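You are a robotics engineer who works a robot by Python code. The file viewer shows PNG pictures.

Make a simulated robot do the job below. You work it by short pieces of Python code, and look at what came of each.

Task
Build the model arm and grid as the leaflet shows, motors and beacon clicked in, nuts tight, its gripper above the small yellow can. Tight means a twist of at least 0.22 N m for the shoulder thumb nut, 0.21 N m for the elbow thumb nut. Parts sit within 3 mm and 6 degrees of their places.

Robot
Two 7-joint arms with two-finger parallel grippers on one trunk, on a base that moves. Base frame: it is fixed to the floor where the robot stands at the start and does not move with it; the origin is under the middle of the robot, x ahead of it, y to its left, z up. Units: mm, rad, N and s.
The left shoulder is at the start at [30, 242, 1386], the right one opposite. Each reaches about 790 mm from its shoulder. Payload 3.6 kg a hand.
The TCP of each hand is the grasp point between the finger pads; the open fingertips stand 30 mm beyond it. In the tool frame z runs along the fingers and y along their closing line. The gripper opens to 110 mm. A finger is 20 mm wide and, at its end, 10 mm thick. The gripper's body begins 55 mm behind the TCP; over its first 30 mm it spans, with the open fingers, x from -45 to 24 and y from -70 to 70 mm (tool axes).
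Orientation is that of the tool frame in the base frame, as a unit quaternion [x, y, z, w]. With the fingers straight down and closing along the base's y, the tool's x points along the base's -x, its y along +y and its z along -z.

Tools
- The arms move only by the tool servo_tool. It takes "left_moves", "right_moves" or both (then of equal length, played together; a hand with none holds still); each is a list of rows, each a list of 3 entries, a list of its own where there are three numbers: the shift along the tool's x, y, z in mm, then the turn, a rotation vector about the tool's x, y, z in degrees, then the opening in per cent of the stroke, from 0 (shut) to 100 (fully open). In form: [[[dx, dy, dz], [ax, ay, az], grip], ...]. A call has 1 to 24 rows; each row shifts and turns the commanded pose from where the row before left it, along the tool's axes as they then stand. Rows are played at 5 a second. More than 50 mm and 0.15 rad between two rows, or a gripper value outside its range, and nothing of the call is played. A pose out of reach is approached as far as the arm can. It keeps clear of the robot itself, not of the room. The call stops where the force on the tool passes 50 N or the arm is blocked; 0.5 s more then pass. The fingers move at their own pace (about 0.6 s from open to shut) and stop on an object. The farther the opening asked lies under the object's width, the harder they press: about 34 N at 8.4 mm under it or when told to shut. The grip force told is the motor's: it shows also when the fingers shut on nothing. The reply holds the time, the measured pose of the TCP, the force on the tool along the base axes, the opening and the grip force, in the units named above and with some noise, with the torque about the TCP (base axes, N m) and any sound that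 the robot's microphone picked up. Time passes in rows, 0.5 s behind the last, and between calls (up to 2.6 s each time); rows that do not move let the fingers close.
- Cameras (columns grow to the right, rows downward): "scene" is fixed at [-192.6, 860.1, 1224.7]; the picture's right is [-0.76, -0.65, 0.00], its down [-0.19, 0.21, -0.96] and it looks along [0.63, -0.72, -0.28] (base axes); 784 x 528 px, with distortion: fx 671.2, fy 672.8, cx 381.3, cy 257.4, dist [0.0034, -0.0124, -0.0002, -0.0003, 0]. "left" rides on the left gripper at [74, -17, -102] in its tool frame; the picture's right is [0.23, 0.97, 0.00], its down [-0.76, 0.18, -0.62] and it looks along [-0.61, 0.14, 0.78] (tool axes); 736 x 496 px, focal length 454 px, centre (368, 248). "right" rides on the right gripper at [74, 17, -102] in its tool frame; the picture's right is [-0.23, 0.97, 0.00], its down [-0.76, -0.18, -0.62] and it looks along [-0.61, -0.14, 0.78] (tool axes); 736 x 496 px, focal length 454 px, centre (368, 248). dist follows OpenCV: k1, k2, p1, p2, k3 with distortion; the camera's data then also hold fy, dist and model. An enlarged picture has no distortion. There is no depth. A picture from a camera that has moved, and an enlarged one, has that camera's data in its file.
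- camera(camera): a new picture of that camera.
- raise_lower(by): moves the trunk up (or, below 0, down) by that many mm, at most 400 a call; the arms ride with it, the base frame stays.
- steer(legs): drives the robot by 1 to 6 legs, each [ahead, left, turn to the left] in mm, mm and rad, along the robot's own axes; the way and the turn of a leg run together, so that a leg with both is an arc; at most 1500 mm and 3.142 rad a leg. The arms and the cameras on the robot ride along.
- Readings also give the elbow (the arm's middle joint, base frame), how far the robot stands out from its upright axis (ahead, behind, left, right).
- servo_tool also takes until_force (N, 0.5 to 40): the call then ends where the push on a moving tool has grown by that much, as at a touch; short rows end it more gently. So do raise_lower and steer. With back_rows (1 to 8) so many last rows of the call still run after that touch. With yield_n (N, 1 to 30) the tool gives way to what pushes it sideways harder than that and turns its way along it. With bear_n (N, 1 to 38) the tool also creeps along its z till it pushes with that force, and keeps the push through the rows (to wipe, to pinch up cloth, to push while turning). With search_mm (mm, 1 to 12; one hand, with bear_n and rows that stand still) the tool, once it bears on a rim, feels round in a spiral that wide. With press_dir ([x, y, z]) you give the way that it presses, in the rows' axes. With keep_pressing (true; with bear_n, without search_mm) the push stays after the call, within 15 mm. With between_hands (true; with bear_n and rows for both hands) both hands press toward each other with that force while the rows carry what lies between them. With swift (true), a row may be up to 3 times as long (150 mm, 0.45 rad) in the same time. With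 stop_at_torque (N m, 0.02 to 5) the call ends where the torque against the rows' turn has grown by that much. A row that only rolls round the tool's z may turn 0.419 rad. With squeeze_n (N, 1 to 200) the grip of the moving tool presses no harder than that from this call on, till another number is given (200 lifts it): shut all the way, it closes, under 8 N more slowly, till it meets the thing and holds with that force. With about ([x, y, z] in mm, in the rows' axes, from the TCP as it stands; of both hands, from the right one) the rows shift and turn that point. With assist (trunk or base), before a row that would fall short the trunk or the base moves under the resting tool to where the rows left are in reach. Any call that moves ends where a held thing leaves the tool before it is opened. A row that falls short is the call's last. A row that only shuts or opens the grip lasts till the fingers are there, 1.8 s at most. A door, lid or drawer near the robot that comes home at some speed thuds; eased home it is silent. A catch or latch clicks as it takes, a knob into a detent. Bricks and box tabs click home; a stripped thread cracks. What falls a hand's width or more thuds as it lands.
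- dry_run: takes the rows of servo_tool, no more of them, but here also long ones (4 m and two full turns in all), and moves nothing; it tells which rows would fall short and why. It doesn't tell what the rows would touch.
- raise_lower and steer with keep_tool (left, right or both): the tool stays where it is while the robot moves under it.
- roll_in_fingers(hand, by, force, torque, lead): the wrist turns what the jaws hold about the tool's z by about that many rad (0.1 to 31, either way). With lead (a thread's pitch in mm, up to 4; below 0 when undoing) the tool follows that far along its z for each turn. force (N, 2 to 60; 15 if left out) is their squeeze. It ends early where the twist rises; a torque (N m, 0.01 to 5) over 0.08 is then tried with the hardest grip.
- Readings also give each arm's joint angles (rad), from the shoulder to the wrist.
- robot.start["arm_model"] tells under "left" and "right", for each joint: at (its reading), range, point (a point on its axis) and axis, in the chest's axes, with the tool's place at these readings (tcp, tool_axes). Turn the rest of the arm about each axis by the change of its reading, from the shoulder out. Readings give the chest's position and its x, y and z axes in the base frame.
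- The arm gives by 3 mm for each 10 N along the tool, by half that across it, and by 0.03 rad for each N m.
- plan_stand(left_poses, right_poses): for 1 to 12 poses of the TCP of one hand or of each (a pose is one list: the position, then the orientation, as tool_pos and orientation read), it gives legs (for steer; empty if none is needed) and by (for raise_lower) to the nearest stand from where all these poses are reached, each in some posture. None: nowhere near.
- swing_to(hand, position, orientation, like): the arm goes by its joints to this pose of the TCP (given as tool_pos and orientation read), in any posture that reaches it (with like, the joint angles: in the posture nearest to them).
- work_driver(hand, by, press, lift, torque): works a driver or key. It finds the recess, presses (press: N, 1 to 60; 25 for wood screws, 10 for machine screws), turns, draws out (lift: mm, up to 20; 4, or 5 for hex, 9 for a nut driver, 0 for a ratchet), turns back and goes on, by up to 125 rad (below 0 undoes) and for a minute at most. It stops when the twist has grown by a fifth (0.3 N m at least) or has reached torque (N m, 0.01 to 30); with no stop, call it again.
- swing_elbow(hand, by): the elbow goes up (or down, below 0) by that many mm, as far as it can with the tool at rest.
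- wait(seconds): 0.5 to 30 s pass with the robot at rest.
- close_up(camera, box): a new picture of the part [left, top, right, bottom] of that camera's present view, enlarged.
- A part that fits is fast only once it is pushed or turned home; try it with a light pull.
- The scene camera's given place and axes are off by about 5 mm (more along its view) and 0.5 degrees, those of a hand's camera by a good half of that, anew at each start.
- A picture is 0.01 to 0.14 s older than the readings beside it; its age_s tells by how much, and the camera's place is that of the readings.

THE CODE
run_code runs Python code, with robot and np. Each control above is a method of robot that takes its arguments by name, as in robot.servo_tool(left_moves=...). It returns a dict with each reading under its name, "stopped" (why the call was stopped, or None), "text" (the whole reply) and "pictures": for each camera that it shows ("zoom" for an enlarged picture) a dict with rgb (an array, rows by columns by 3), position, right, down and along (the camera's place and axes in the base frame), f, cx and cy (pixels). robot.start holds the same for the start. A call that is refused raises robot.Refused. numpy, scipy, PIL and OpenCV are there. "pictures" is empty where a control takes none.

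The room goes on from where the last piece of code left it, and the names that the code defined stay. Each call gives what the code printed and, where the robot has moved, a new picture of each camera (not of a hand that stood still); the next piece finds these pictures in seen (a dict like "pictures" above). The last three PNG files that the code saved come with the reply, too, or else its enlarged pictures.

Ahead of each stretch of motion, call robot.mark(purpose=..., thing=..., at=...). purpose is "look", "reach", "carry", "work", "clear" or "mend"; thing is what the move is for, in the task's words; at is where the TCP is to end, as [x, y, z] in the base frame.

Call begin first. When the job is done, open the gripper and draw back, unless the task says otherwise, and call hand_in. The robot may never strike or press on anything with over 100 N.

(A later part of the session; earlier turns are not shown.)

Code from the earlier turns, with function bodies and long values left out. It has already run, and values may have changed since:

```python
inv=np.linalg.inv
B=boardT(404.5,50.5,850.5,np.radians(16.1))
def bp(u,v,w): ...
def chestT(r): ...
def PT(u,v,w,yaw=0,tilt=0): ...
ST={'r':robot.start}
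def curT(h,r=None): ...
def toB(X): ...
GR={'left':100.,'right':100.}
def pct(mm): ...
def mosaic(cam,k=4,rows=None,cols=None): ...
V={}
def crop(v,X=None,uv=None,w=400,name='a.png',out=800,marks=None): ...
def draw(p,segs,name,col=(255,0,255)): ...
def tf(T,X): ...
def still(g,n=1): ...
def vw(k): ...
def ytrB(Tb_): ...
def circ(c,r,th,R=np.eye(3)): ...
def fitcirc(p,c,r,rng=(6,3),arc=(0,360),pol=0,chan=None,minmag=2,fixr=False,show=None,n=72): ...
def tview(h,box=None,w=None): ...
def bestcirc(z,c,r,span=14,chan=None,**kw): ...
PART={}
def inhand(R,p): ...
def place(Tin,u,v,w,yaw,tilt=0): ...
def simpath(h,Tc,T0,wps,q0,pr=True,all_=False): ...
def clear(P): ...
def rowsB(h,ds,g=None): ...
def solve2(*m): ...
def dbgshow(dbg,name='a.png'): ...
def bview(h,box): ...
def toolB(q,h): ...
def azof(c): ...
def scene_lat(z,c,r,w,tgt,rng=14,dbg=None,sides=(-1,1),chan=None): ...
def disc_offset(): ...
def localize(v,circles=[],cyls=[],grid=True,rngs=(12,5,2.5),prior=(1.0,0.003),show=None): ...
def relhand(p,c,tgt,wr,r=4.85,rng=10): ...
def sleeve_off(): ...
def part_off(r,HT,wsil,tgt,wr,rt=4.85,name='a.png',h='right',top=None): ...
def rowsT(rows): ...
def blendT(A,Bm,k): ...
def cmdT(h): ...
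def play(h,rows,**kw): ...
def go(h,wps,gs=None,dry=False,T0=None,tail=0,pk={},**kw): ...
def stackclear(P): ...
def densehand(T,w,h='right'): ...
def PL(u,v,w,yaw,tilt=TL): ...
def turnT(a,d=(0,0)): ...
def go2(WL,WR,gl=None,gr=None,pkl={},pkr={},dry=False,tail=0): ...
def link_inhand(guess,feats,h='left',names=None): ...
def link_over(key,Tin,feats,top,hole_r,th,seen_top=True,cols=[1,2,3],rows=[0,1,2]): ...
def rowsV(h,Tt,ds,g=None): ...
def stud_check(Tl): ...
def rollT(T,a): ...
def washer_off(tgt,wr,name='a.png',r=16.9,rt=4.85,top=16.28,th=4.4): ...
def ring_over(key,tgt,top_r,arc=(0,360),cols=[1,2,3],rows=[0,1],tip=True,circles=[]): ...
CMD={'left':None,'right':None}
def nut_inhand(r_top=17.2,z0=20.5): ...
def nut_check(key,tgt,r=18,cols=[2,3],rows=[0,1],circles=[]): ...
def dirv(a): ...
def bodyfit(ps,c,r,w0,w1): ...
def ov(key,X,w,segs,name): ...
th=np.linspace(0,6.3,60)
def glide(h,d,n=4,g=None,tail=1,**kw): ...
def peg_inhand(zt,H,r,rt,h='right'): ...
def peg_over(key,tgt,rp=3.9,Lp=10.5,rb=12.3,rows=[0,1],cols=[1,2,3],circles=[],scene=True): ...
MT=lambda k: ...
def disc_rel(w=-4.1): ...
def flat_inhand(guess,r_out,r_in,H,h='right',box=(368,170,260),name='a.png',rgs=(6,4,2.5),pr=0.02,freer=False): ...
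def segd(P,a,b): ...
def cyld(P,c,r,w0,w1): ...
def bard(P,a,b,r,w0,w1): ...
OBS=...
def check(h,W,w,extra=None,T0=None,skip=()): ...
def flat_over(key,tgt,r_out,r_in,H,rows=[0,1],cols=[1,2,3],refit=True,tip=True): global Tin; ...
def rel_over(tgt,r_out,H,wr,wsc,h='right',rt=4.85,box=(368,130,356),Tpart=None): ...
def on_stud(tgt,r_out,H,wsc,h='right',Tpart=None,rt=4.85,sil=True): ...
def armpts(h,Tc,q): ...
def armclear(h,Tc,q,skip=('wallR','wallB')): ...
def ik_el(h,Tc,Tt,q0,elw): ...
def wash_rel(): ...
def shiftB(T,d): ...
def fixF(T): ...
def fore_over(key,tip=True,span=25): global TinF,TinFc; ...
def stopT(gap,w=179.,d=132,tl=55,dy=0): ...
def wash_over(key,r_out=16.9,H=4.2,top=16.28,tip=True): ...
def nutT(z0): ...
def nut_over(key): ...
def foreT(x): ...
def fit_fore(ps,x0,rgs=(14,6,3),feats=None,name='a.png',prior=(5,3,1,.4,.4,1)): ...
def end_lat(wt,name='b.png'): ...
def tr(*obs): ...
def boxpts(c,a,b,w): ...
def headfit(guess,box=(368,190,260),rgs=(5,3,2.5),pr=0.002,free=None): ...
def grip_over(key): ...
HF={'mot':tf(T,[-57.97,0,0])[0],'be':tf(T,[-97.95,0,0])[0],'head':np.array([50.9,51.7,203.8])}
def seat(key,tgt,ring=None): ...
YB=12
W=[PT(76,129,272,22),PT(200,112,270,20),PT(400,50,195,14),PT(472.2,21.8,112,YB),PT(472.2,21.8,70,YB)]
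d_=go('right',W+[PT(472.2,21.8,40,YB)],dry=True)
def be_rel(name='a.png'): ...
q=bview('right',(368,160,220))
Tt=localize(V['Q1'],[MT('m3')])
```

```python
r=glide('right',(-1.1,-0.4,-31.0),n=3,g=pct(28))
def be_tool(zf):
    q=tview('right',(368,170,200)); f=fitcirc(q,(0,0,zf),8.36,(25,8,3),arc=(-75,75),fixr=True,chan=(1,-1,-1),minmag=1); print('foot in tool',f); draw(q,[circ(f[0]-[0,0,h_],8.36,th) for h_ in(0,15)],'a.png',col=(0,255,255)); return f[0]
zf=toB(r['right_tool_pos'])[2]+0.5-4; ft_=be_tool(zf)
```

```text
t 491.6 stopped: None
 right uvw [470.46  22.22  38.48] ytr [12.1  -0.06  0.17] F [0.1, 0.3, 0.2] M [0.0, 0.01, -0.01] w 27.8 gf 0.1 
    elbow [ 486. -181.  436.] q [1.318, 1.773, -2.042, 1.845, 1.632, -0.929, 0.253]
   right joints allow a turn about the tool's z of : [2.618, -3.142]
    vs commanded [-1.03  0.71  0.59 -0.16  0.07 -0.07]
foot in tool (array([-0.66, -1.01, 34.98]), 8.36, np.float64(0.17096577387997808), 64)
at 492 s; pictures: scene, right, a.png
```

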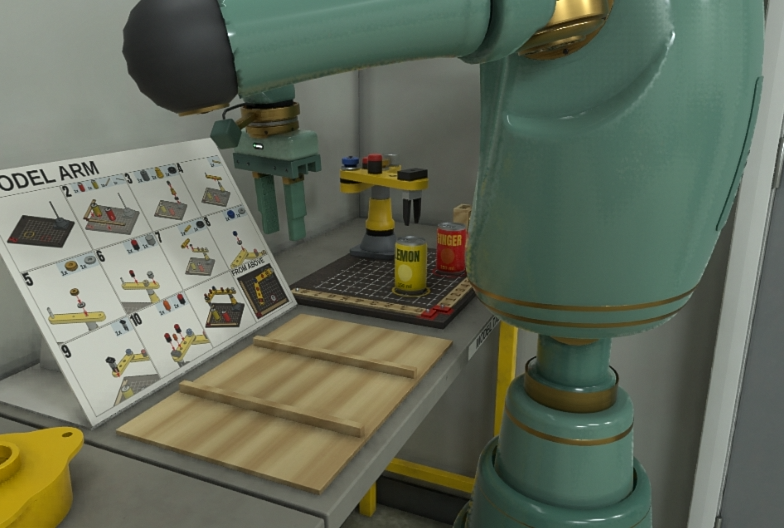

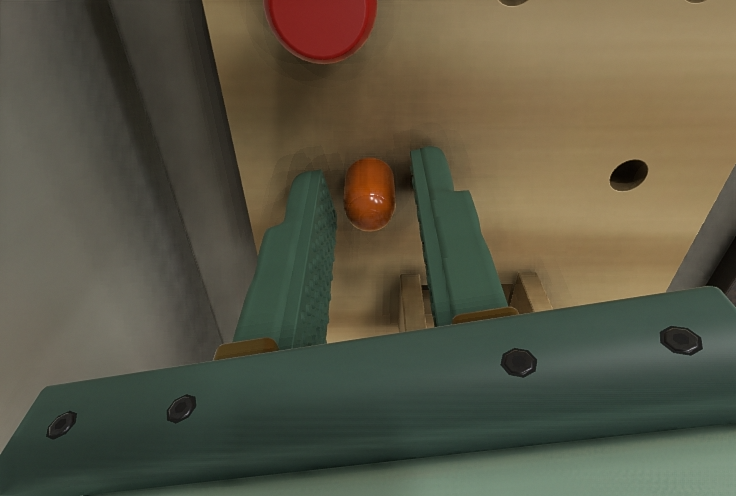

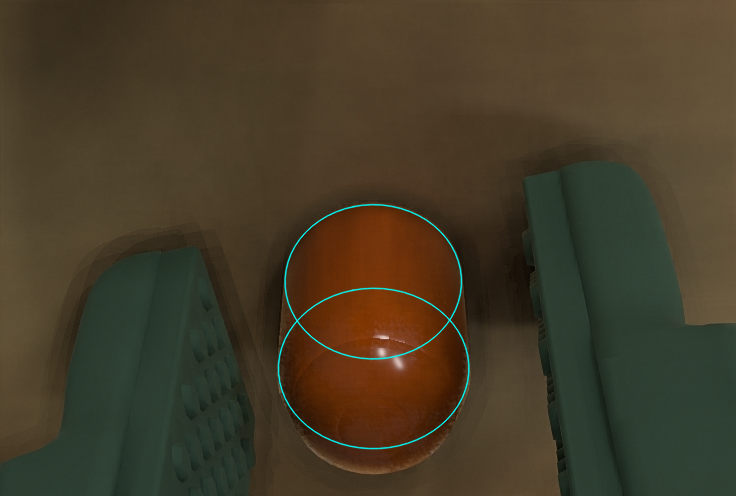

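```python
r=play('right',[[[-0.3,-0.6,0],[0,0,0],pct(22)]]+still(pct(10),2))
robot.mark(purpose='carry',thing='beacon',at=list(bp(*HF['be'][:2],241)))
r=play('right',rowsB('right',[(0,0,3),(0,0,6),(0,0,7)]),until_force=20)
ft_=be_tool(35.0); assert not r['stopped'] and 14<r['right_gripper_width']<18
Tin=inhand(np.eye(3),ft_); YA=18; HF['be']=HF['be']+[-0.25,0,0]
PEG=np.array([[x,y,z_] for x in(-8,8) for y in(-8,8) for z_ in(0,11)])
W=[PT(468,24,135,YB),PT(330,85,255,14),PT(160,95,275,17),place(Tin,*HF['be'][:2],232,YA),place(Tin,*HF['be'][:2],206,YA)]
check('right',W,17,tf(Tin,PEG)); check('right',[place(Tin,*HF['be'][:2],190,YA)],26,T0=W[-1]); d_=go('right',W+[place(Tin,*HF['be'][:2],190,YA)],dry=True); assert 'every row' in d_['text']
r=go('right',W,tail=1)
Tt,c=peg_over('Q3',HF['be'],rp=3,Lp=10,rb=8.36,rows=[0,1,2],cols=[0,1,2,3]); q=vw('Q3'); print('head hole',fitcirc(q,HF['head'],4.4,(10,4),minmag=0.7)); print('ring',fitcirc(q,HF['be'],7.3,(8,3),arc=(YA+200,YA+340),fixr=True))
```

```text
t 492.8 stopped: None
 right uvw [471.09  20.06  39.17] ytr [12.1  -0.06  0.17] F [-0.1, 0.0, 0.4] M [0.0, 0.01, 0.01] w 15.8 gf 20.8 
    elbow [ 486. -181.  436.] q [1.316, 1.773, -2.042, 1.843, 1.634, -0.929, 0.25]
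   left_mean force : [0.11, -0.33, 0.02]
   right_mean force : [0.18, 0.18, -0.14]
   right joints allow a turn about the tool's z of : [2.618, -3.142]
    vs commanded [ 1.77  0.97 -0.25 -0.12  0.05 -0.06]
t 494.0 stopped: None
 right uvw [471.4   21.84  54.37] ytr [12.1  -0.06  0.17] F [0.1, -0.8, 0.7] M [0.0, -0.01, 0.0] w 15.8 gf 20.9 
    elbow [ 484. -198.  438.] q [1.381, 1.822, -2.037, 1.878, 1.66, -1.014, 0.255]
   right joints allow a turn about the tool's z of : [2.618, -3.142]
    vs commanded [-0.37  0.02  0.61 -0.09  0.04 -0.04]
foot in tool (array([-0.58, -0.06, 35.  ]), 8.36, np.float64(0.20133393764013024), 71)
right {'wallR': 32, 'stand': 32, 'fore': 5, 'head': 8, 'm3': 39, 'motA': 11}
right {'stud': 59, 'fore': 5, 'head': 2, 'motA': 11}
16 rows; every row is in reach
t 497.9 stopped: None
 right uvw [ 62.95  92.55 240.82] ytr [17.69 -0.16  0.2 ] F [0.8, 0.8, 0.6] M [-0.01, 0.01, -0.01] w 15.8 gf 21.1 
    elbow [348.  86. 401.] q [1.484, 0.784, -1.417, 2.351, 2.217, -2.063, 2.032]
   right joints allow a turn about the tool's z of : [1.571, -5.585]
    vs commanded [-1.5   0.35  0.18 -0.2   0.16  0.31]
grid pts 141 fix [ 0.63 -0.3  -0.78 -0.03  0.15 -0.11] med 0.04 tcp [ 63.02  93.34 242.01] [17.75 -0.11  0.26]
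foot [ 62.77  93.8  207.01] offset by grid [-0.85  1.99 17.01]
   scene radius 2.97 offset 2.4
   predicted 2.1637733417214133
head hole (array([ 50.92,  51.86, 203.8 ]), np.float64(4.469394384192451), np.float64(0.5121639111319587), 68)
ring (array([ 63.95,  91.93, 190.  ]), 7.3, np.float64(0.15577382823795022), 72)
at 498 s; pictures: scene, right, a.png, b.png
```

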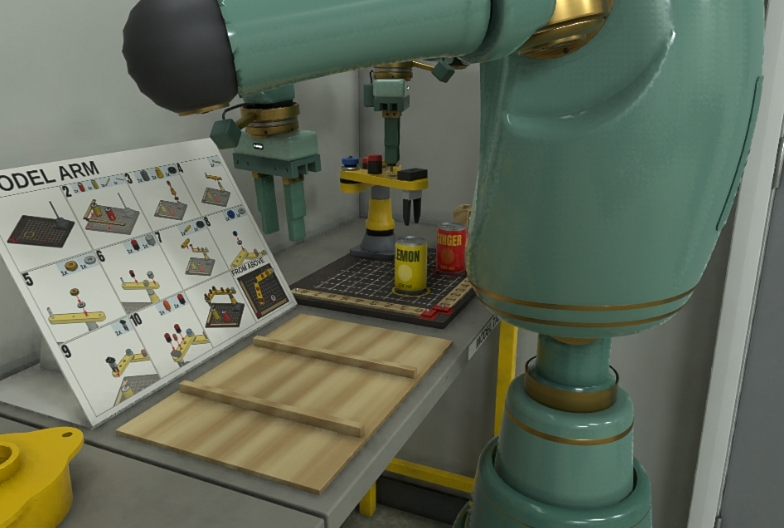

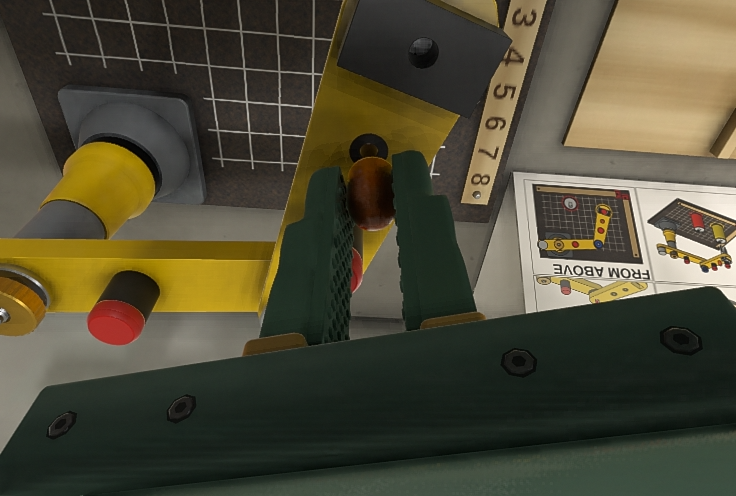

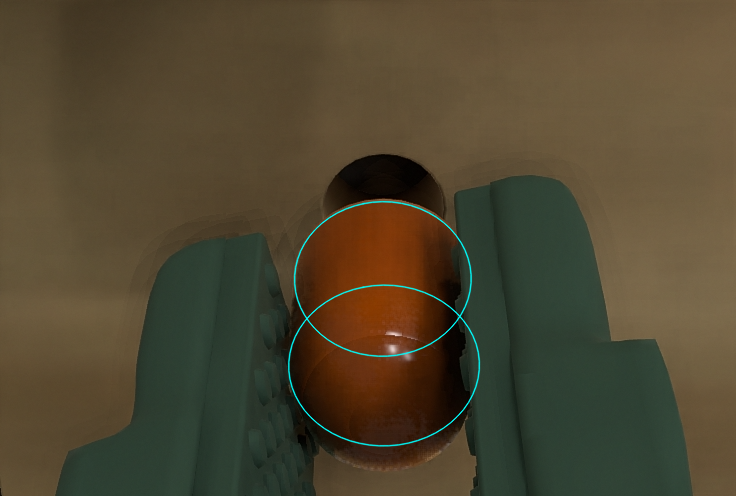

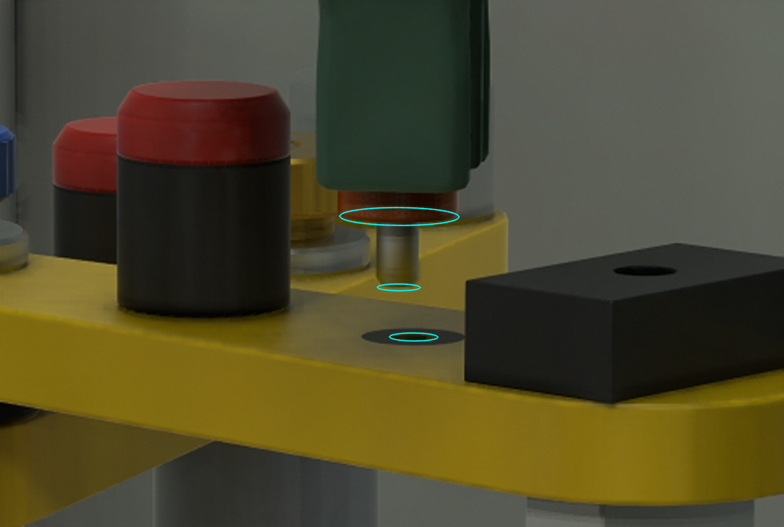

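```python
HF['be']=np.array([63.93,91.9,190.]); HF['head']=np.array([50.92,51.85,203.8])
r=glide('right',(0.8,-1.4,-4.4),n=2)
Tt,c=peg_over('Q4',HF['be'],rp=3,Lp=10,rb=8.36,rows=[0,1],cols=[1,2,3])
```

```text
t 498.6 stopped: None
 right uvw [ 62.28  90.98 235.92] ytr [17.69 -0.16  0.2 ] F [0.0, 0.3, 0.0] M [0.01, 0.01, 0.01] w 15.8 gf 21.1 
    elbow [355.  83. 396.] q [1.468, 0.791, -1.422, 2.36, 2.196, -2.058, 2.03]
   right joints allow a turn about the tool's z of : [1.571, -5.585]
    vs commanded [-1.4   1.73  0.63 -0.15  0.12  0.23]
grid pts 108 fix [ 0.05  0.24 -0.3  -0.09  0.11  0.01] med 0.04 tcp [ 64.47  91.29 236.38] [17.74 -0.11  0.22]
foot [ 64.24  91.76 201.38] offset by grid [ 0.31 -0.14 11.38]
   scene radius 3.05 offset -0.35
   predicted -0.2535449595168907
at 499 s; pictures: scene, right, b.png
```

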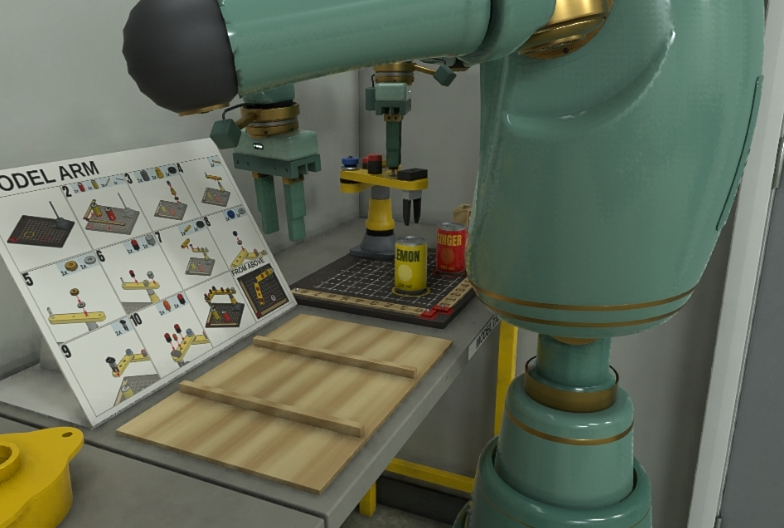

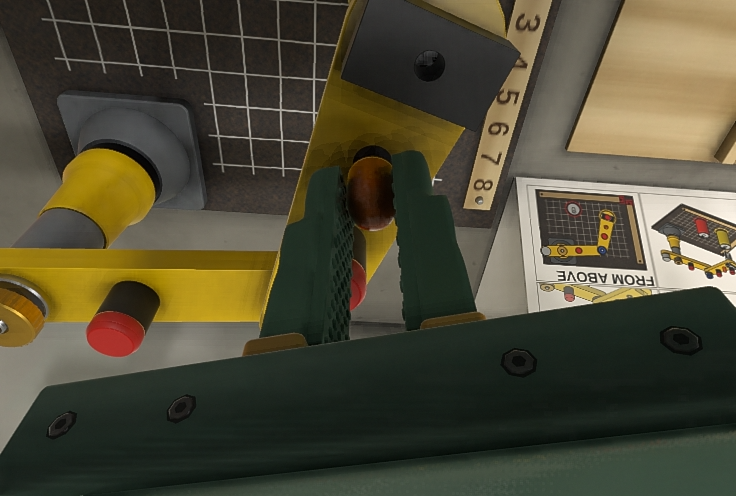

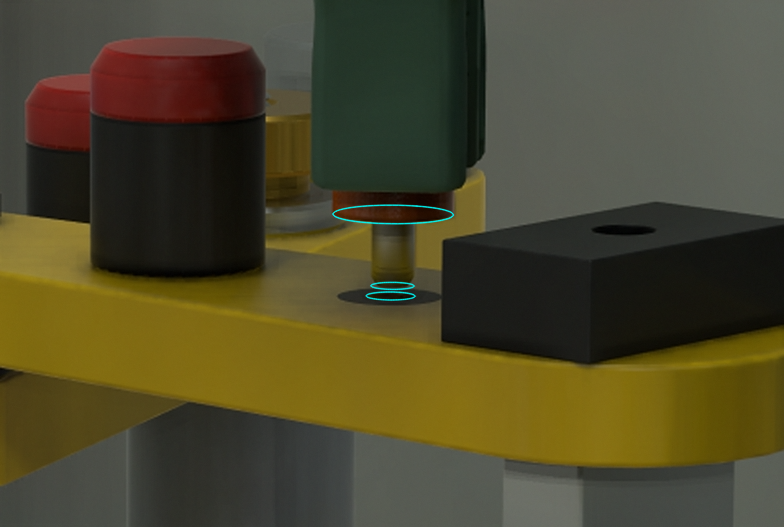

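```python
robot.mark(purpose='work',thing='beacon (click into forearm)',at=list(bp(64.2,91.4,225)))
r=play('right',rowsB('right',[(-0.1,0.15,-1.0),(0,0,-1.5),(0,0,-2),(0,0,-2),(0,0,-1.8),(0,0,-1.5),(0,0,-1.2),(0,0,-1),(0,0,-0.8)]),until_force=6)
Tt=seat('Q5',HF['be']); print('head hole',fitcirc(vw('Q5'),HF['head'],4.4,(10,4),minmag=0.7)[0])
```

```text
t 501.2 stopped: stopped in row 9 (right hand): the force on the tool changed by as much as was asked; the commanded pose now lies on the row's line, as far along as the tool got
 right uvw [ 63.66  91.83 225.32] ytr [17.69 -0.09  0.06] F [1.4, 2.5, -0.7] M [0.03, -0.07, -0.03] w 15.8 gf 20.9 
    elbow [354.  84. 389.] q [1.435, 0.791, -1.431, 2.36, 2.149, -2.047, 2.021]
   right joints allow a turn about the tool's z of : [1.047, -5.411]
   heard : snap
   stopped in row 9 (right hand) : the force on the tool changed by as much as was asked; the commanded pose now lies on the row's line, as far along as the tool got
grid pts 108 fix [ 0.02  0.   -0.12  0.09  0.08 -0.02] med 0.04 tcp [ 64.53  91.11 225.13] [17.75 -0.    0.18]
foot offset [ 0.38 -0.26  0.13]
head hole [ 51.26  51.46 203.8 ]
at 501 s; pictures: scene, right, b.png
```

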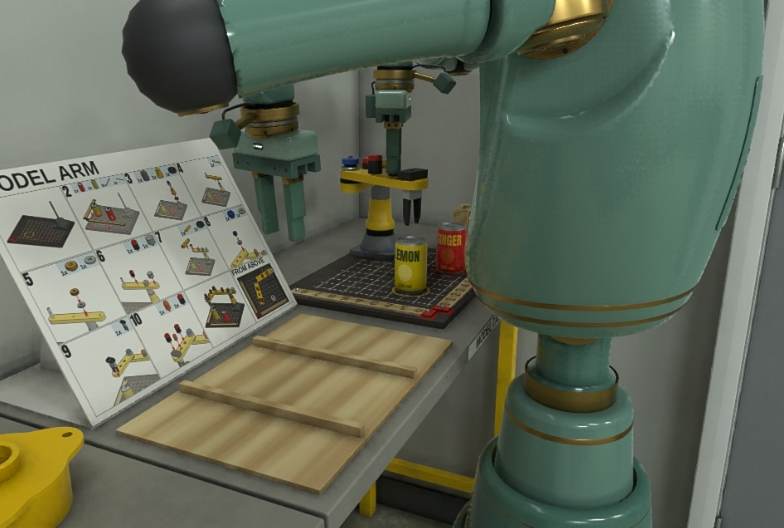

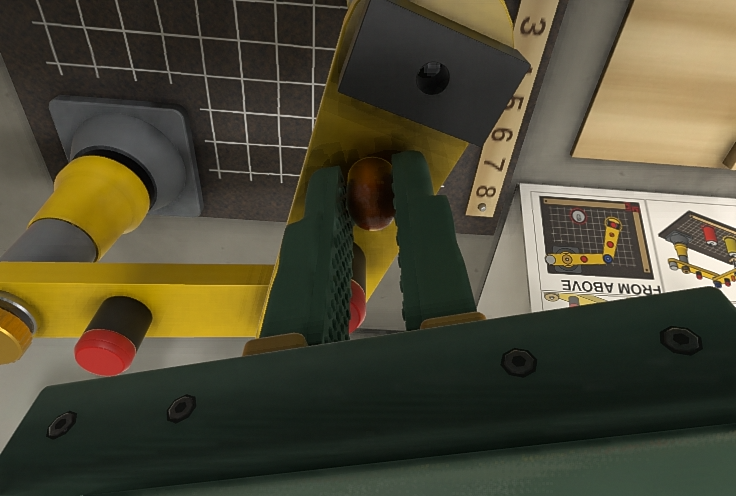

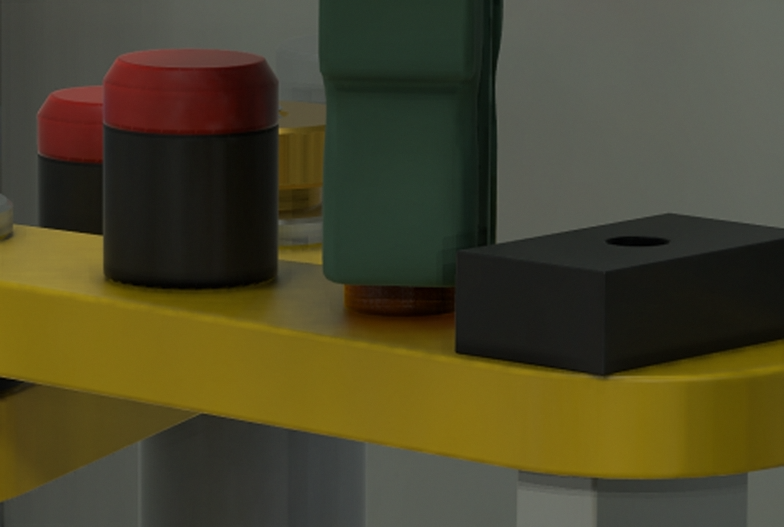

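```python
r=play('right',rowsB('right',[(-0.15,0.15,0.7),(-0.1,0.1,0.6)])+still(GR['right'],2))
Tt=seat('Q6',HF['be']); print('head hole',fitcirc(vw('Q6'),HF['head'],4.4,(10,4),minmag=0.7)[0])
```

```text
t 502.1 stopped: None
 right uvw [ 63.83  91.68 225.32] ytr [17.8   0.06  0.14] F [2.4, 4.0, -1.0] M [0.04, -0.08, 0.04] w 15.8 gf 20.9 
    elbow [355.  81. 390.] q [1.435, 0.792, -1.431, 2.363, 2.147, -2.047, 2.021]
   left_mean force : [0.41, 0.19, -0.24]
   right_mean force : [2.58, 3.64, -0.58]
   right joints allow a turn about the tool's z of : [1.047, -5.411]
    vs commanded [ 0.51 -0.27  1.3  -0.08 -0.14 -0.11]
grid pts 108 fix [-0.02 -0.   -0.11  0.09  0.07 -0.02] med 0.04 tcp [ 64.67  90.98 225.11] [17.76  0.07  0.17]
foot offset [ 0.5  -0.34  0.11]
head hole [ 51.44  51.36 203.8 ]
at 502 s; pictures: scene, b.png
```

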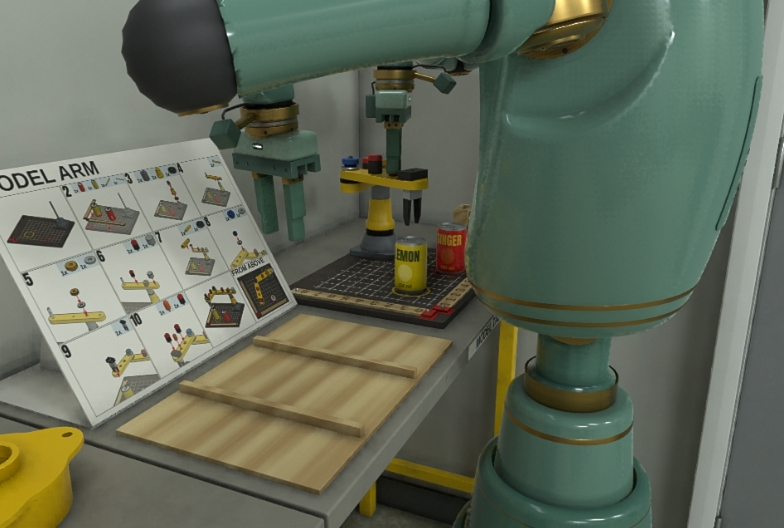

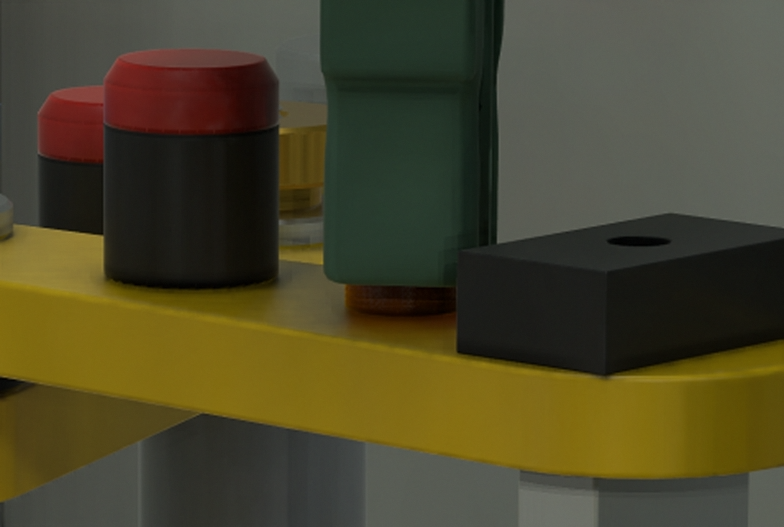

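```python
r=play('right',rowsB('right',[(-0.3,0.3,0.5),(-0.15,0.15,0.45)])+still(GR['right'],2))
Tt=seat('Q6',HF['be']); print('head hole',fitcirc(vw('Q6'),HF['head'],4.4,(10,4),minmag=0.7)[0])
```

```text
t 503.0 stopped: None
 right uvw [ 63.76  91.8  225.42] ytr [17.69 -0.09  0.06] F [0.6, -2.5, -5.4] M [-0.04, -0.06, 0.02] w 15.8 gf 21.0 
    elbow [353.  82. 391.] q [1.438, 0.787, -1.435, 2.356, 2.152, -2.049, 2.023]
   left_mean force : [-0.02, 0.19, 0.14]
   right_mean force : [0.54, -1.43, -4.65]
   right joints allow a turn about the tool's z of : [1.222, -5.411]
    vs commanded [ 0.81 -0.47  1.82  0.02  0.04  0.03]
grid pts 109 fix [-1.29  0.2  -0.78  0.01  0.02 -0.02] med 0.04 tcp [ 64.52  91.12 225.12] [17.75 -0.14  0.09]
foot offset [ 0.44 -0.31  0.12]
head hole [ 51.43  51.39 203.8 ]
at 503 s; pictures: scene, b.png
```

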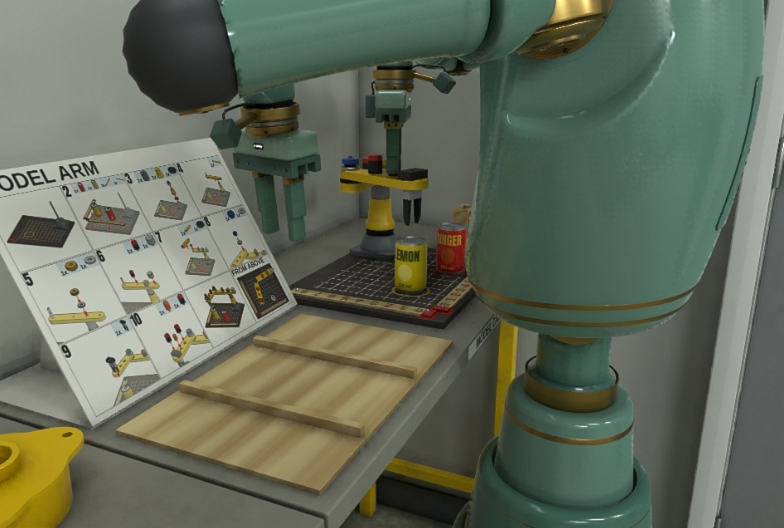

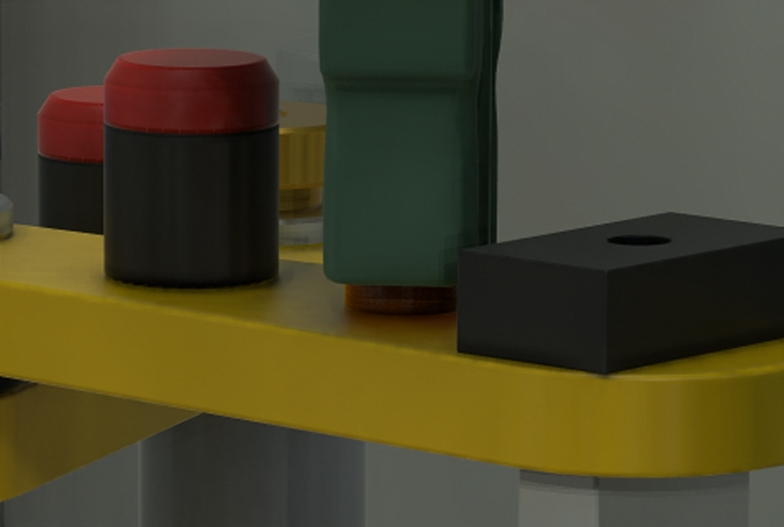

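```python
OBS['beF']=lambda P:cyld(P,HF['be'],8.4,190,217); OBS.pop('m3')
YB=6
W=[PT(64.5,91,272,18),PT(200,100,272,16),PT(410,20,200,9),PT(482.15,-38.2,116,YB),PT(482.15,-38.2,74,YB)]
check('right',W[1:]+[PT(482.15,-38.2,41,YB)],38,T0=W[0]); simpath('right',chestT(ST['r']),curT('right'),W+[PT(482.15,-38.2,41,YB)],ST['r']['right_joint angles'])
d_=go('right',W+[PT(482.15,-38.2,41,YB)],dry=True); assert 'every row' in d_['text']
robot.mark(purpose='clear',thing='beacon',at=W[0][:3,3].tolist())
r=play('right',rowsB('right',[(0,0,-0.8)],pct(25))); CMD['right']=None
robot.mark(purpose='reach',thing='motor',at=list(bp(482.15,-38.2,41)))
r=go('right',W,[pct(25),pct(32)]+[pct(39)]*3,tail=1)
V['U1']=mosaic('right',rows=[0,1,2]); sh=[]; Tt=localize(V['U1'],[MT('m3')],show=sh)
q2=crop(V['U1'],X=np.array([482,-38,20.]),w=1400,name=None,out=600); draw(q2,[circ(s_[1],s_[2],th) for s_ in sh]+[circ((482.15,-38.2,4),12.3,th)],'a.png',col=(0,255,255))
```

```text
right {'wallR': 23, 'fore': 52, 'head': 38, 'motA': 24, 'beF': 25}
right end q [ 1.    1.88 -1.9   1.92  1.58 -0.72  0.26] max err 0.0 elbow [ 483. -204.  468.] max elbow u 486 max|q7| 2.04 max q4 2.44
17 rows; every row is in reach
t 504.6 stopped: None
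 right uvw [ 62.84  91.86 225.62] ytr [17.8  -0.05  0.17] F [0.2, 0.8, -0.6] M [0.0, 0.0, -0.02] w 24.5 gf 0.1 
    elbow [351.  80. 391.] q [1.442, 0.787, -1.435, 2.354, 2.155, -2.047, 2.021]
   right joints allow a turn about the tool's z of : [1.222, -5.411]
    vs commanded [ 0.28  0.51  0.37 -0.1  -0.01 -0.09]
t 508.2 stopped: None
 right uvw [482.96 -35.01  75.25] ytr [ 6.1   0.11 -0.1 ] F [-0.3, 0.1, 0.1] M [-0.03, 0.02, -0.03] w 38.6 gf 0.1 
    elbow [ 473. -267.  439.] q [1.492, 2.049, -2.094, 1.979, 1.644, -1.105, 0.265]
   right joints allow a turn about the tool's z of : [2.618, -3.142]
    vs commanded [-3.09 -1.14 -1.25  0.1  -0.11 -0.1 ]
grid pts 0 fix [ 0.28 -1.48  3.56  0.01  0.02  0.  ] med 0.06 tcp [484.41 -33.38  71.85] [ 6.2   0.03 -0.21]
at 508 s; pictures: scene, right, a.png
```

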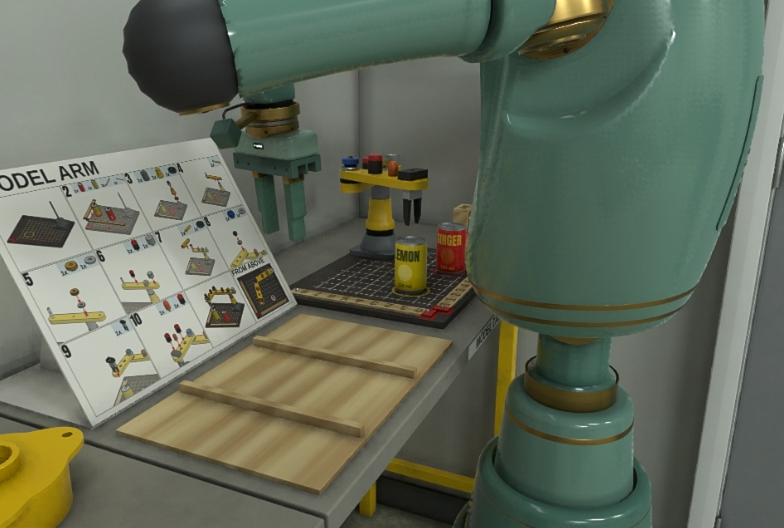

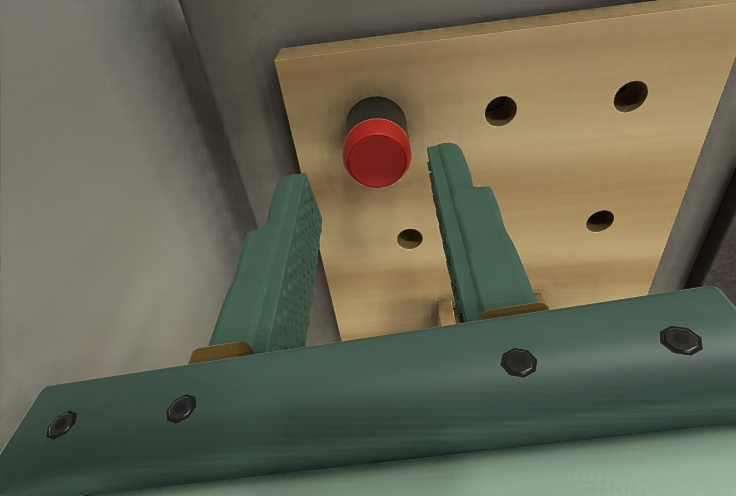

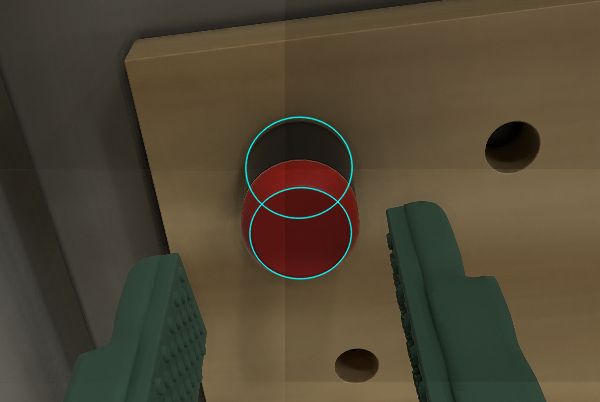

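```python
def mot_rel(c):
    q=bview('right',(368,160,260)); Tt=toolB(q,'right'); y=ytrB(Tt)[0]; sh=[]
    f=fitcirc(q,[c[0],c[1],26.4],12.3,(18,6,3),arc=(y+205,y+335),fixr=True,show=sh,chan=(1,-.5,-.5)); g=fitcirc(q,[f[0][0],f[0][1],4],12.3,(8,3),arc=(y+205,y+335),fixr=True,show=sh)
    draw(q,[circ(s_[1],s_[2],th) for s_ in sh],'a.png',col=(0,255,255)); print('seam',f[0],'foot',g[0],'tcp',Tt[:3,3]); return (f[0]+g[0])[:2]/2-Tt[:2,3],Tt
d,Tt=mot_rel(PART['m3']); print(d); assert np.linalg.norm(d)<5
r=glide('right',(0.7*d[0],0.7*d[1],41.2-Tt[2,3]),n=3,g=pct(35))
d,Tt=mot_rel(PART['m3']); print(d)
```

```text
seam [481.77 -37.76  26.4 ] foot [481.86 -37.34   4.  ] tcp [483.83 -34.78  75.38]
[-2.02 -2.77]
t 509.3 stopped: None
 right uvw [483.77 -39.4   39.45] ytr [ 6.1   0.11 -0.1 ] F [0.6, 0.0, -0.9] M [0.01, -0.01, 0.02] w 34.4 gf 0.1 
    elbow [ 476. -248.  431.] q [1.522, 1.988, -2.229, 1.918, 1.567, -0.976, 0.257]
   right joints allow a turn about the tool's z of : [2.618, -3.142]
    vs commanded [ 0.3  -2.86  0.69  0.08 -0.08 -0.07]
seam [481.64 -38.64  26.4 ] foot [481.77 -38.01   4.  ] tcp [483.55 -39.21  40.38]
[-1.85  0.88]
at 509 s; pictures: scene, right, a.png
```

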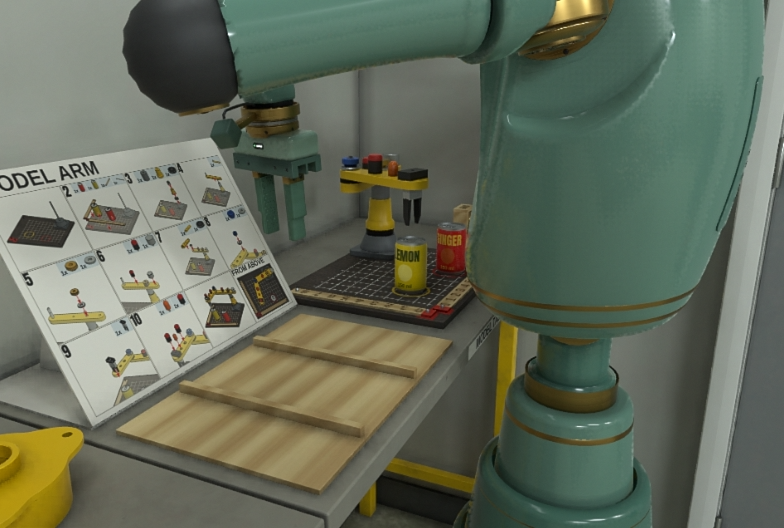

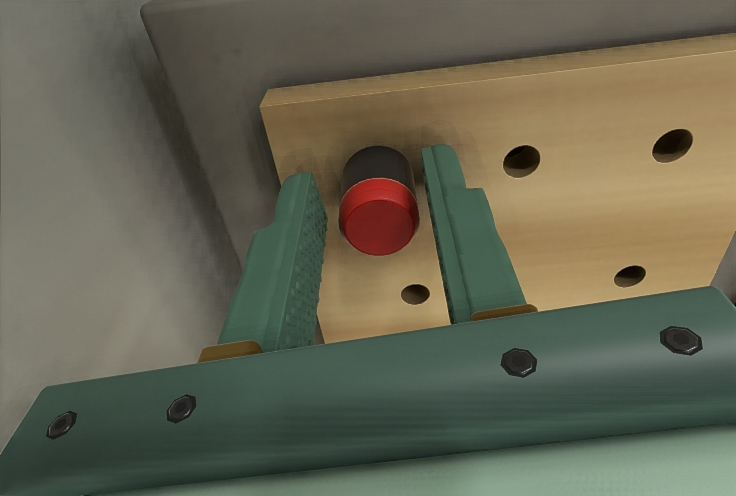

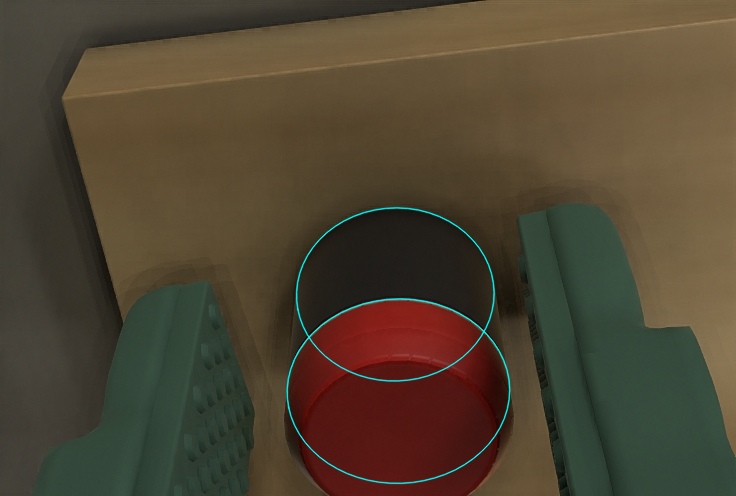

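```python
r=play('right',rowsB('right',[(-1.3,0.5,0)],pct(30))+still(pct(15),2))
HF['head']=np.array([51.3,51.5,203.8])
robot.mark(purpose='carry',thing='motor',at=list(bp(*HF['head'][:2],257)))
r=play('right',rowsB('right',[(0,0,3),(0,0,6),(0,0,8)]),until_force=20)
top_,foot_=peg_inhand(5.0,31.4,12.3,10.3)
assert not r['stopped'] and 22<r['right_gripper_width']<26
Tin=inhand(np.eye(3),foot_); YA=22
PEG=np.array([[x,y,z_] for x in(-12,12) for y in(-12,12) for z_ in(0,11)])
W=[PT(476,-32,135,YB),PT(330,75,255,12),PT(160,85,288,19),place(Tin,*HF['head'][:2],244,YA),place(Tin,*HF['head'][:2],224,YA)]
check('right',W,24,tf(Tin,PEG)); check('right',[place(Tin,*HF['head'][:2],203.8,YA)],34,T0=W[-1]); d_=go('right',W+[place(Tin,*HF['head'][:2],203,YA)],dry=True); assert 'every row' in d_['text']
r=go('right',W,tail=1)
Tt,c=peg_over('U3',HF['head'],rows=[0,1,2],cols=[0,1,2,3]); q=vw('U3')
q2=crop(V['U3'],X=HF['head'],w=900,name=None,out=800); Th_=inv(B)@PT(*HF['head'],73); draw(q2,[circ(HF['head'],4.4,th),tf(Th_,boxpts((0,0),46,25.7,0))],'c.png',col=(0,255,255))
```

```text
t 510.0 stopped: None
 right uvw [483.33 -39.48  40.35] ytr [ 6.1   0.11 -0.1 ] F [-0.2, -0.7, 0.1] M [-0.01, 0.0, 0.02] w 23.7 gf 30.5 
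    elbow [ 478. -250.  429.] q [1.522, 1.984, -2.231, 1.92, 1.564, -0.974, 0.264]
   left_mean force : [0.14, -0.13, 0.29]
   right_mean force : [-0.35, -0.03, 0.22]
   right joints allow a turn about the tool's z of : [2.618, -3.142]
    vs commanded [ 0.9  -2.94 -0.38  0.06 -0.06 -0.05]
t 511.1 stopped: None
 right uvw [479.85 -40.05  57.65] ytr [ 6.1   0.11 -0.1 ] F [0.0, -0.1, -0.6] M [-0.02, -0.01, 0.0] w 23.7 gf 30.7 
    elbow [ 474. -258.  439.] q [1.491, 2.025, -2.154, 1.963, 1.595, -1.035, 0.267]
   right joints allow a turn about the tool's z of : [2.618, -3.142]
    vs commanded [ 0.89  1.33 -0.59  0.04 -0.05 -0.04]
top [0.11 0.22 5.  ] (np.float64(0.26129340033762194), 63) foot [-0.67  0.05 36.4 ] (np.float64(0.4465342765211533), 72)
right {'wallR': 24, 'fore': 23, 'head': 9, 'motA': 44, 'beF': 17}
right {'fore': 20, 'head': 6, 'motA': 45, 'beF': 16}
17 rows; every row is in reach
t 514.7 stopped: None
 right uvw [ 52.77  50.64 260.22] ytr [22.    0.06 -0.23] F [-0.9, -0.2, -0.2] M [-0.02, -0.01, 0.03] w 23.7 gf 31.0 
    elbow [337.  96. 413.] q [1.529, 0.724, -1.396, 2.477, 2.316, -2.105, 2.171]
   right joints allow a turn about the tool's z of : [1.745, -5.76]
    vs commanded [ 0.69 -0.99  0.18  0.23 -0.06 -0.  ]
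grid pts 211 fix [-0.93 -0.64  0.07  0.05  0.03  0.03] med 0.03 tcp [ 53.44  50.78 261.36] [22.08 -0.02 -0.17]
foot [ 53.26  51.41 224.96] offset by grid [ 1.96 -0.09 21.16]
   scene radius 3.94 offset -0.34
   predicted -0.8150261015391089
at 515 s; pictures: scene, right, a.png, b.png, c.png
```

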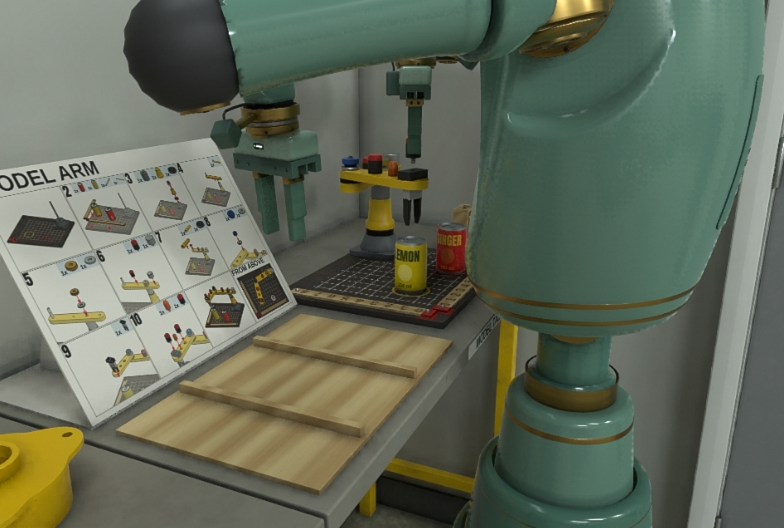

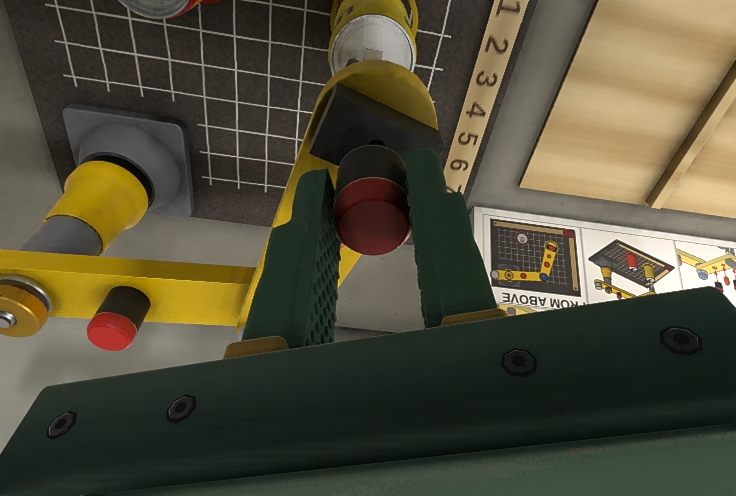

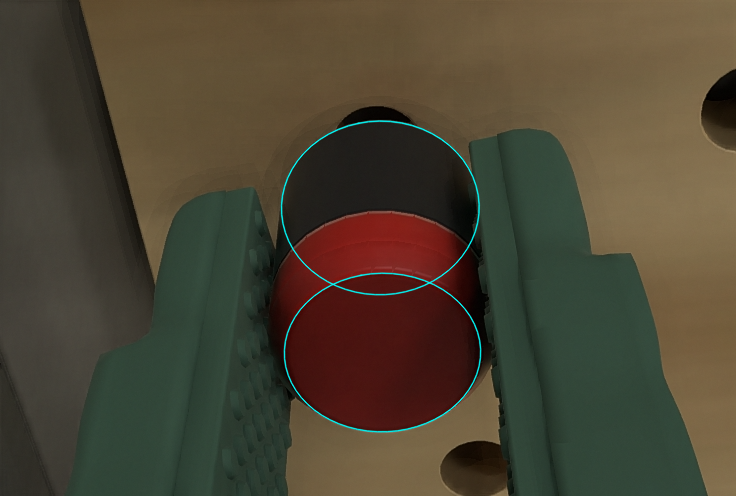

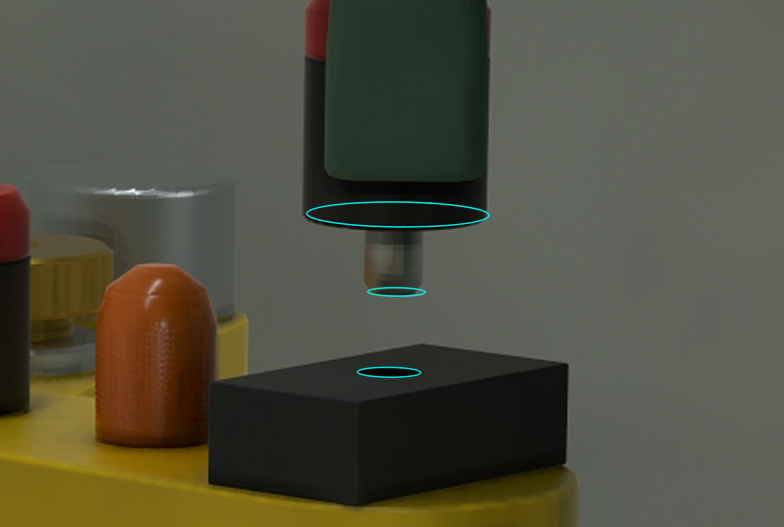

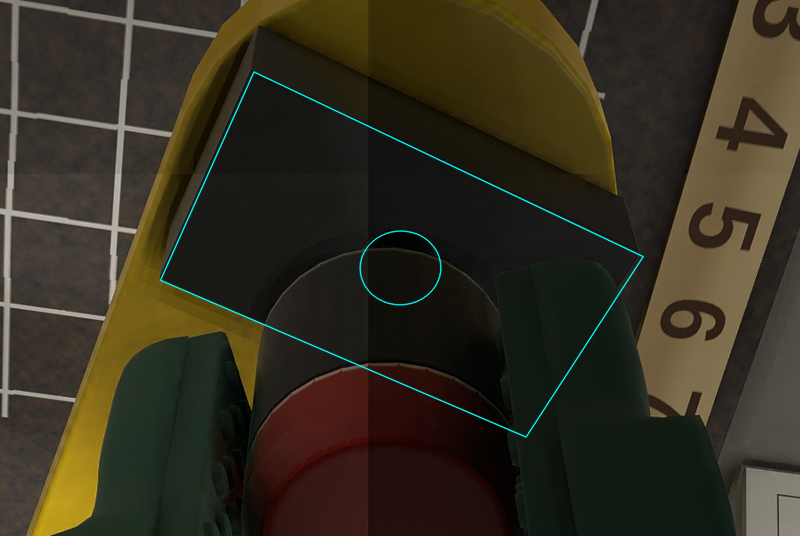

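```python
r=glide('right',(-1.2,-0.15,-7.6),n=2)
Tt,c=peg_over('U4',HF['head'],rows=[0,1],cols=[0,1,2,3])
```

```text
t 515.4 stopped: None
 right uvw [ 50.28  50.31 252.82] ytr [22.    0.06 -0.23] F [0.2, 0.1, -0.4] M [0.02, -0.01, 0.01] w 23.7 gf 30.7 
    elbow [333.  97. 406.] q [1.506, 0.717, -1.408, 2.473, 2.281, -2.101, 2.169]
   right joints allow a turn about the tool's z of : [1.745, -5.585]
    vs commanded [ 0.19  0.49 -0.06  0.17 -0.04 -0.  ]
grid pts 208 fix [-0.24  0.29  0.45  0.08  0.08  0.08] med 0.03 tcp [ 50.97  50.65 253.47] [22.08 -0.01 -0.18]
foot [ 50.78  51.29 217.07] offset by grid [-0.52 -0.21 13.27]
   scene radius 3.95 offset 0.51
   predicted -0.004009464047420028
at 515 s; pictures: scene, right, b.png
```

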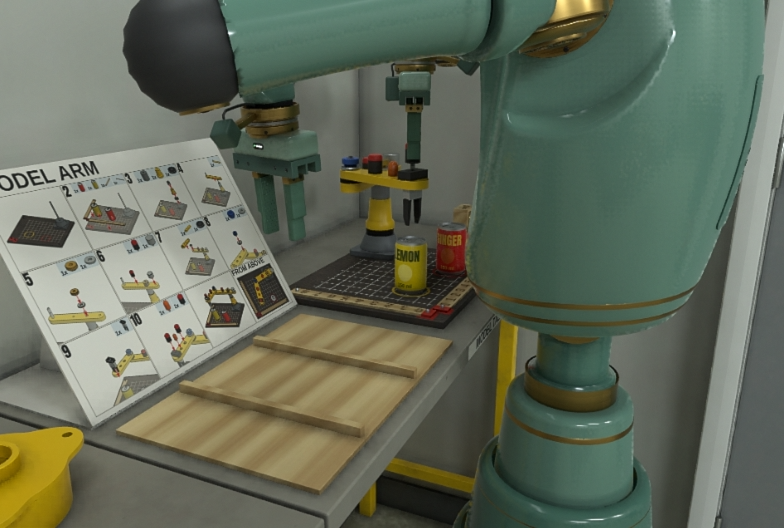

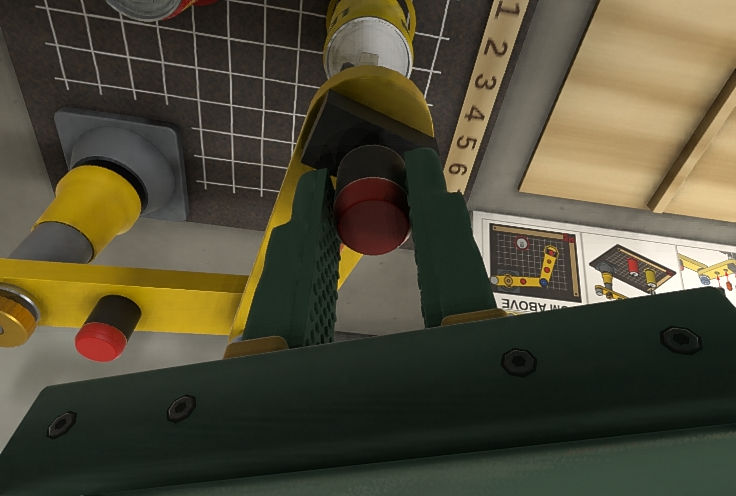

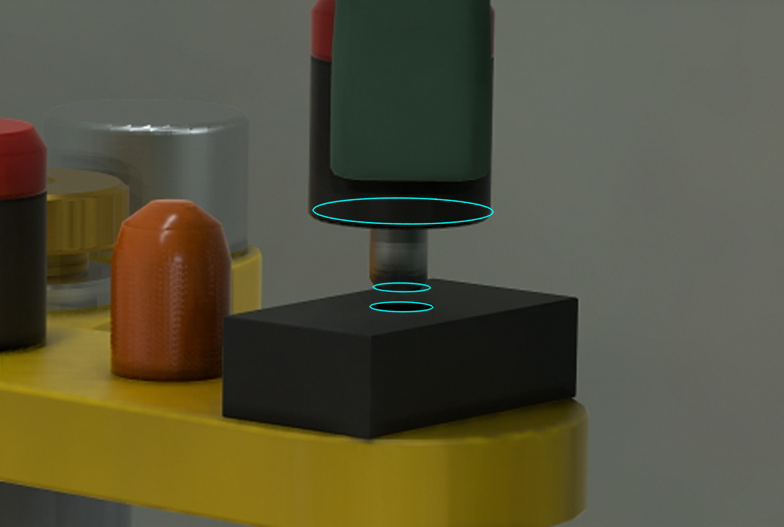

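```python
robot.mark(purpose='work',thing='motor (click into gripper part)',at=list(bp(51.4,50.9,240.2)))
r=play('right',rowsB('right',[(0.3,-0.1,-1.1),(0,0,-1.7),(0,0,-2),(0,0,-2),(0,0,-2),(0,0,-1.7),(0,0,-1.4),(0,0,-1.1),(0,0,-1),(0,0,-0.6)]),until_force=6)
Tt=seat('U5',HF['head'])
```

```text
t 518.1 stopped: stopped in row 10 (right hand): the force on the tool changed by as much as was asked; the commanded pose now lies on the row's line, as far along as the tool got
 right uvw [ 52.21  50.17 240.62] ytr [22.   -0.01 -0.08] F [-1.2, -0.8, 1.6] M [-0.02, 0.03, 0.0] w 23.7 gf 30.3 
    elbow [333.  98. 396.] q [1.466, 0.721, -1.422, 2.475, 2.229, -2.094, 2.157]
   right joints allow a turn about the tool's z of : [1.047, -5.585]
   heard : snap
   stopped in row 10 (right hand) : the force on the tool changed by as much as was asked; the commanded pose now lies on the row's line, as far along as the tool got
grid pts 155 fix [-0.76  1.05 -1.28 -0.09  0.02  0.01] med 0.04 tcp [ 51.44  50.47 241.13] [22.09 -0.05 -0.12]
foot offset [-0.07 -0.44  0.93]
at 518 s; pictures: scene, right, b.png
```

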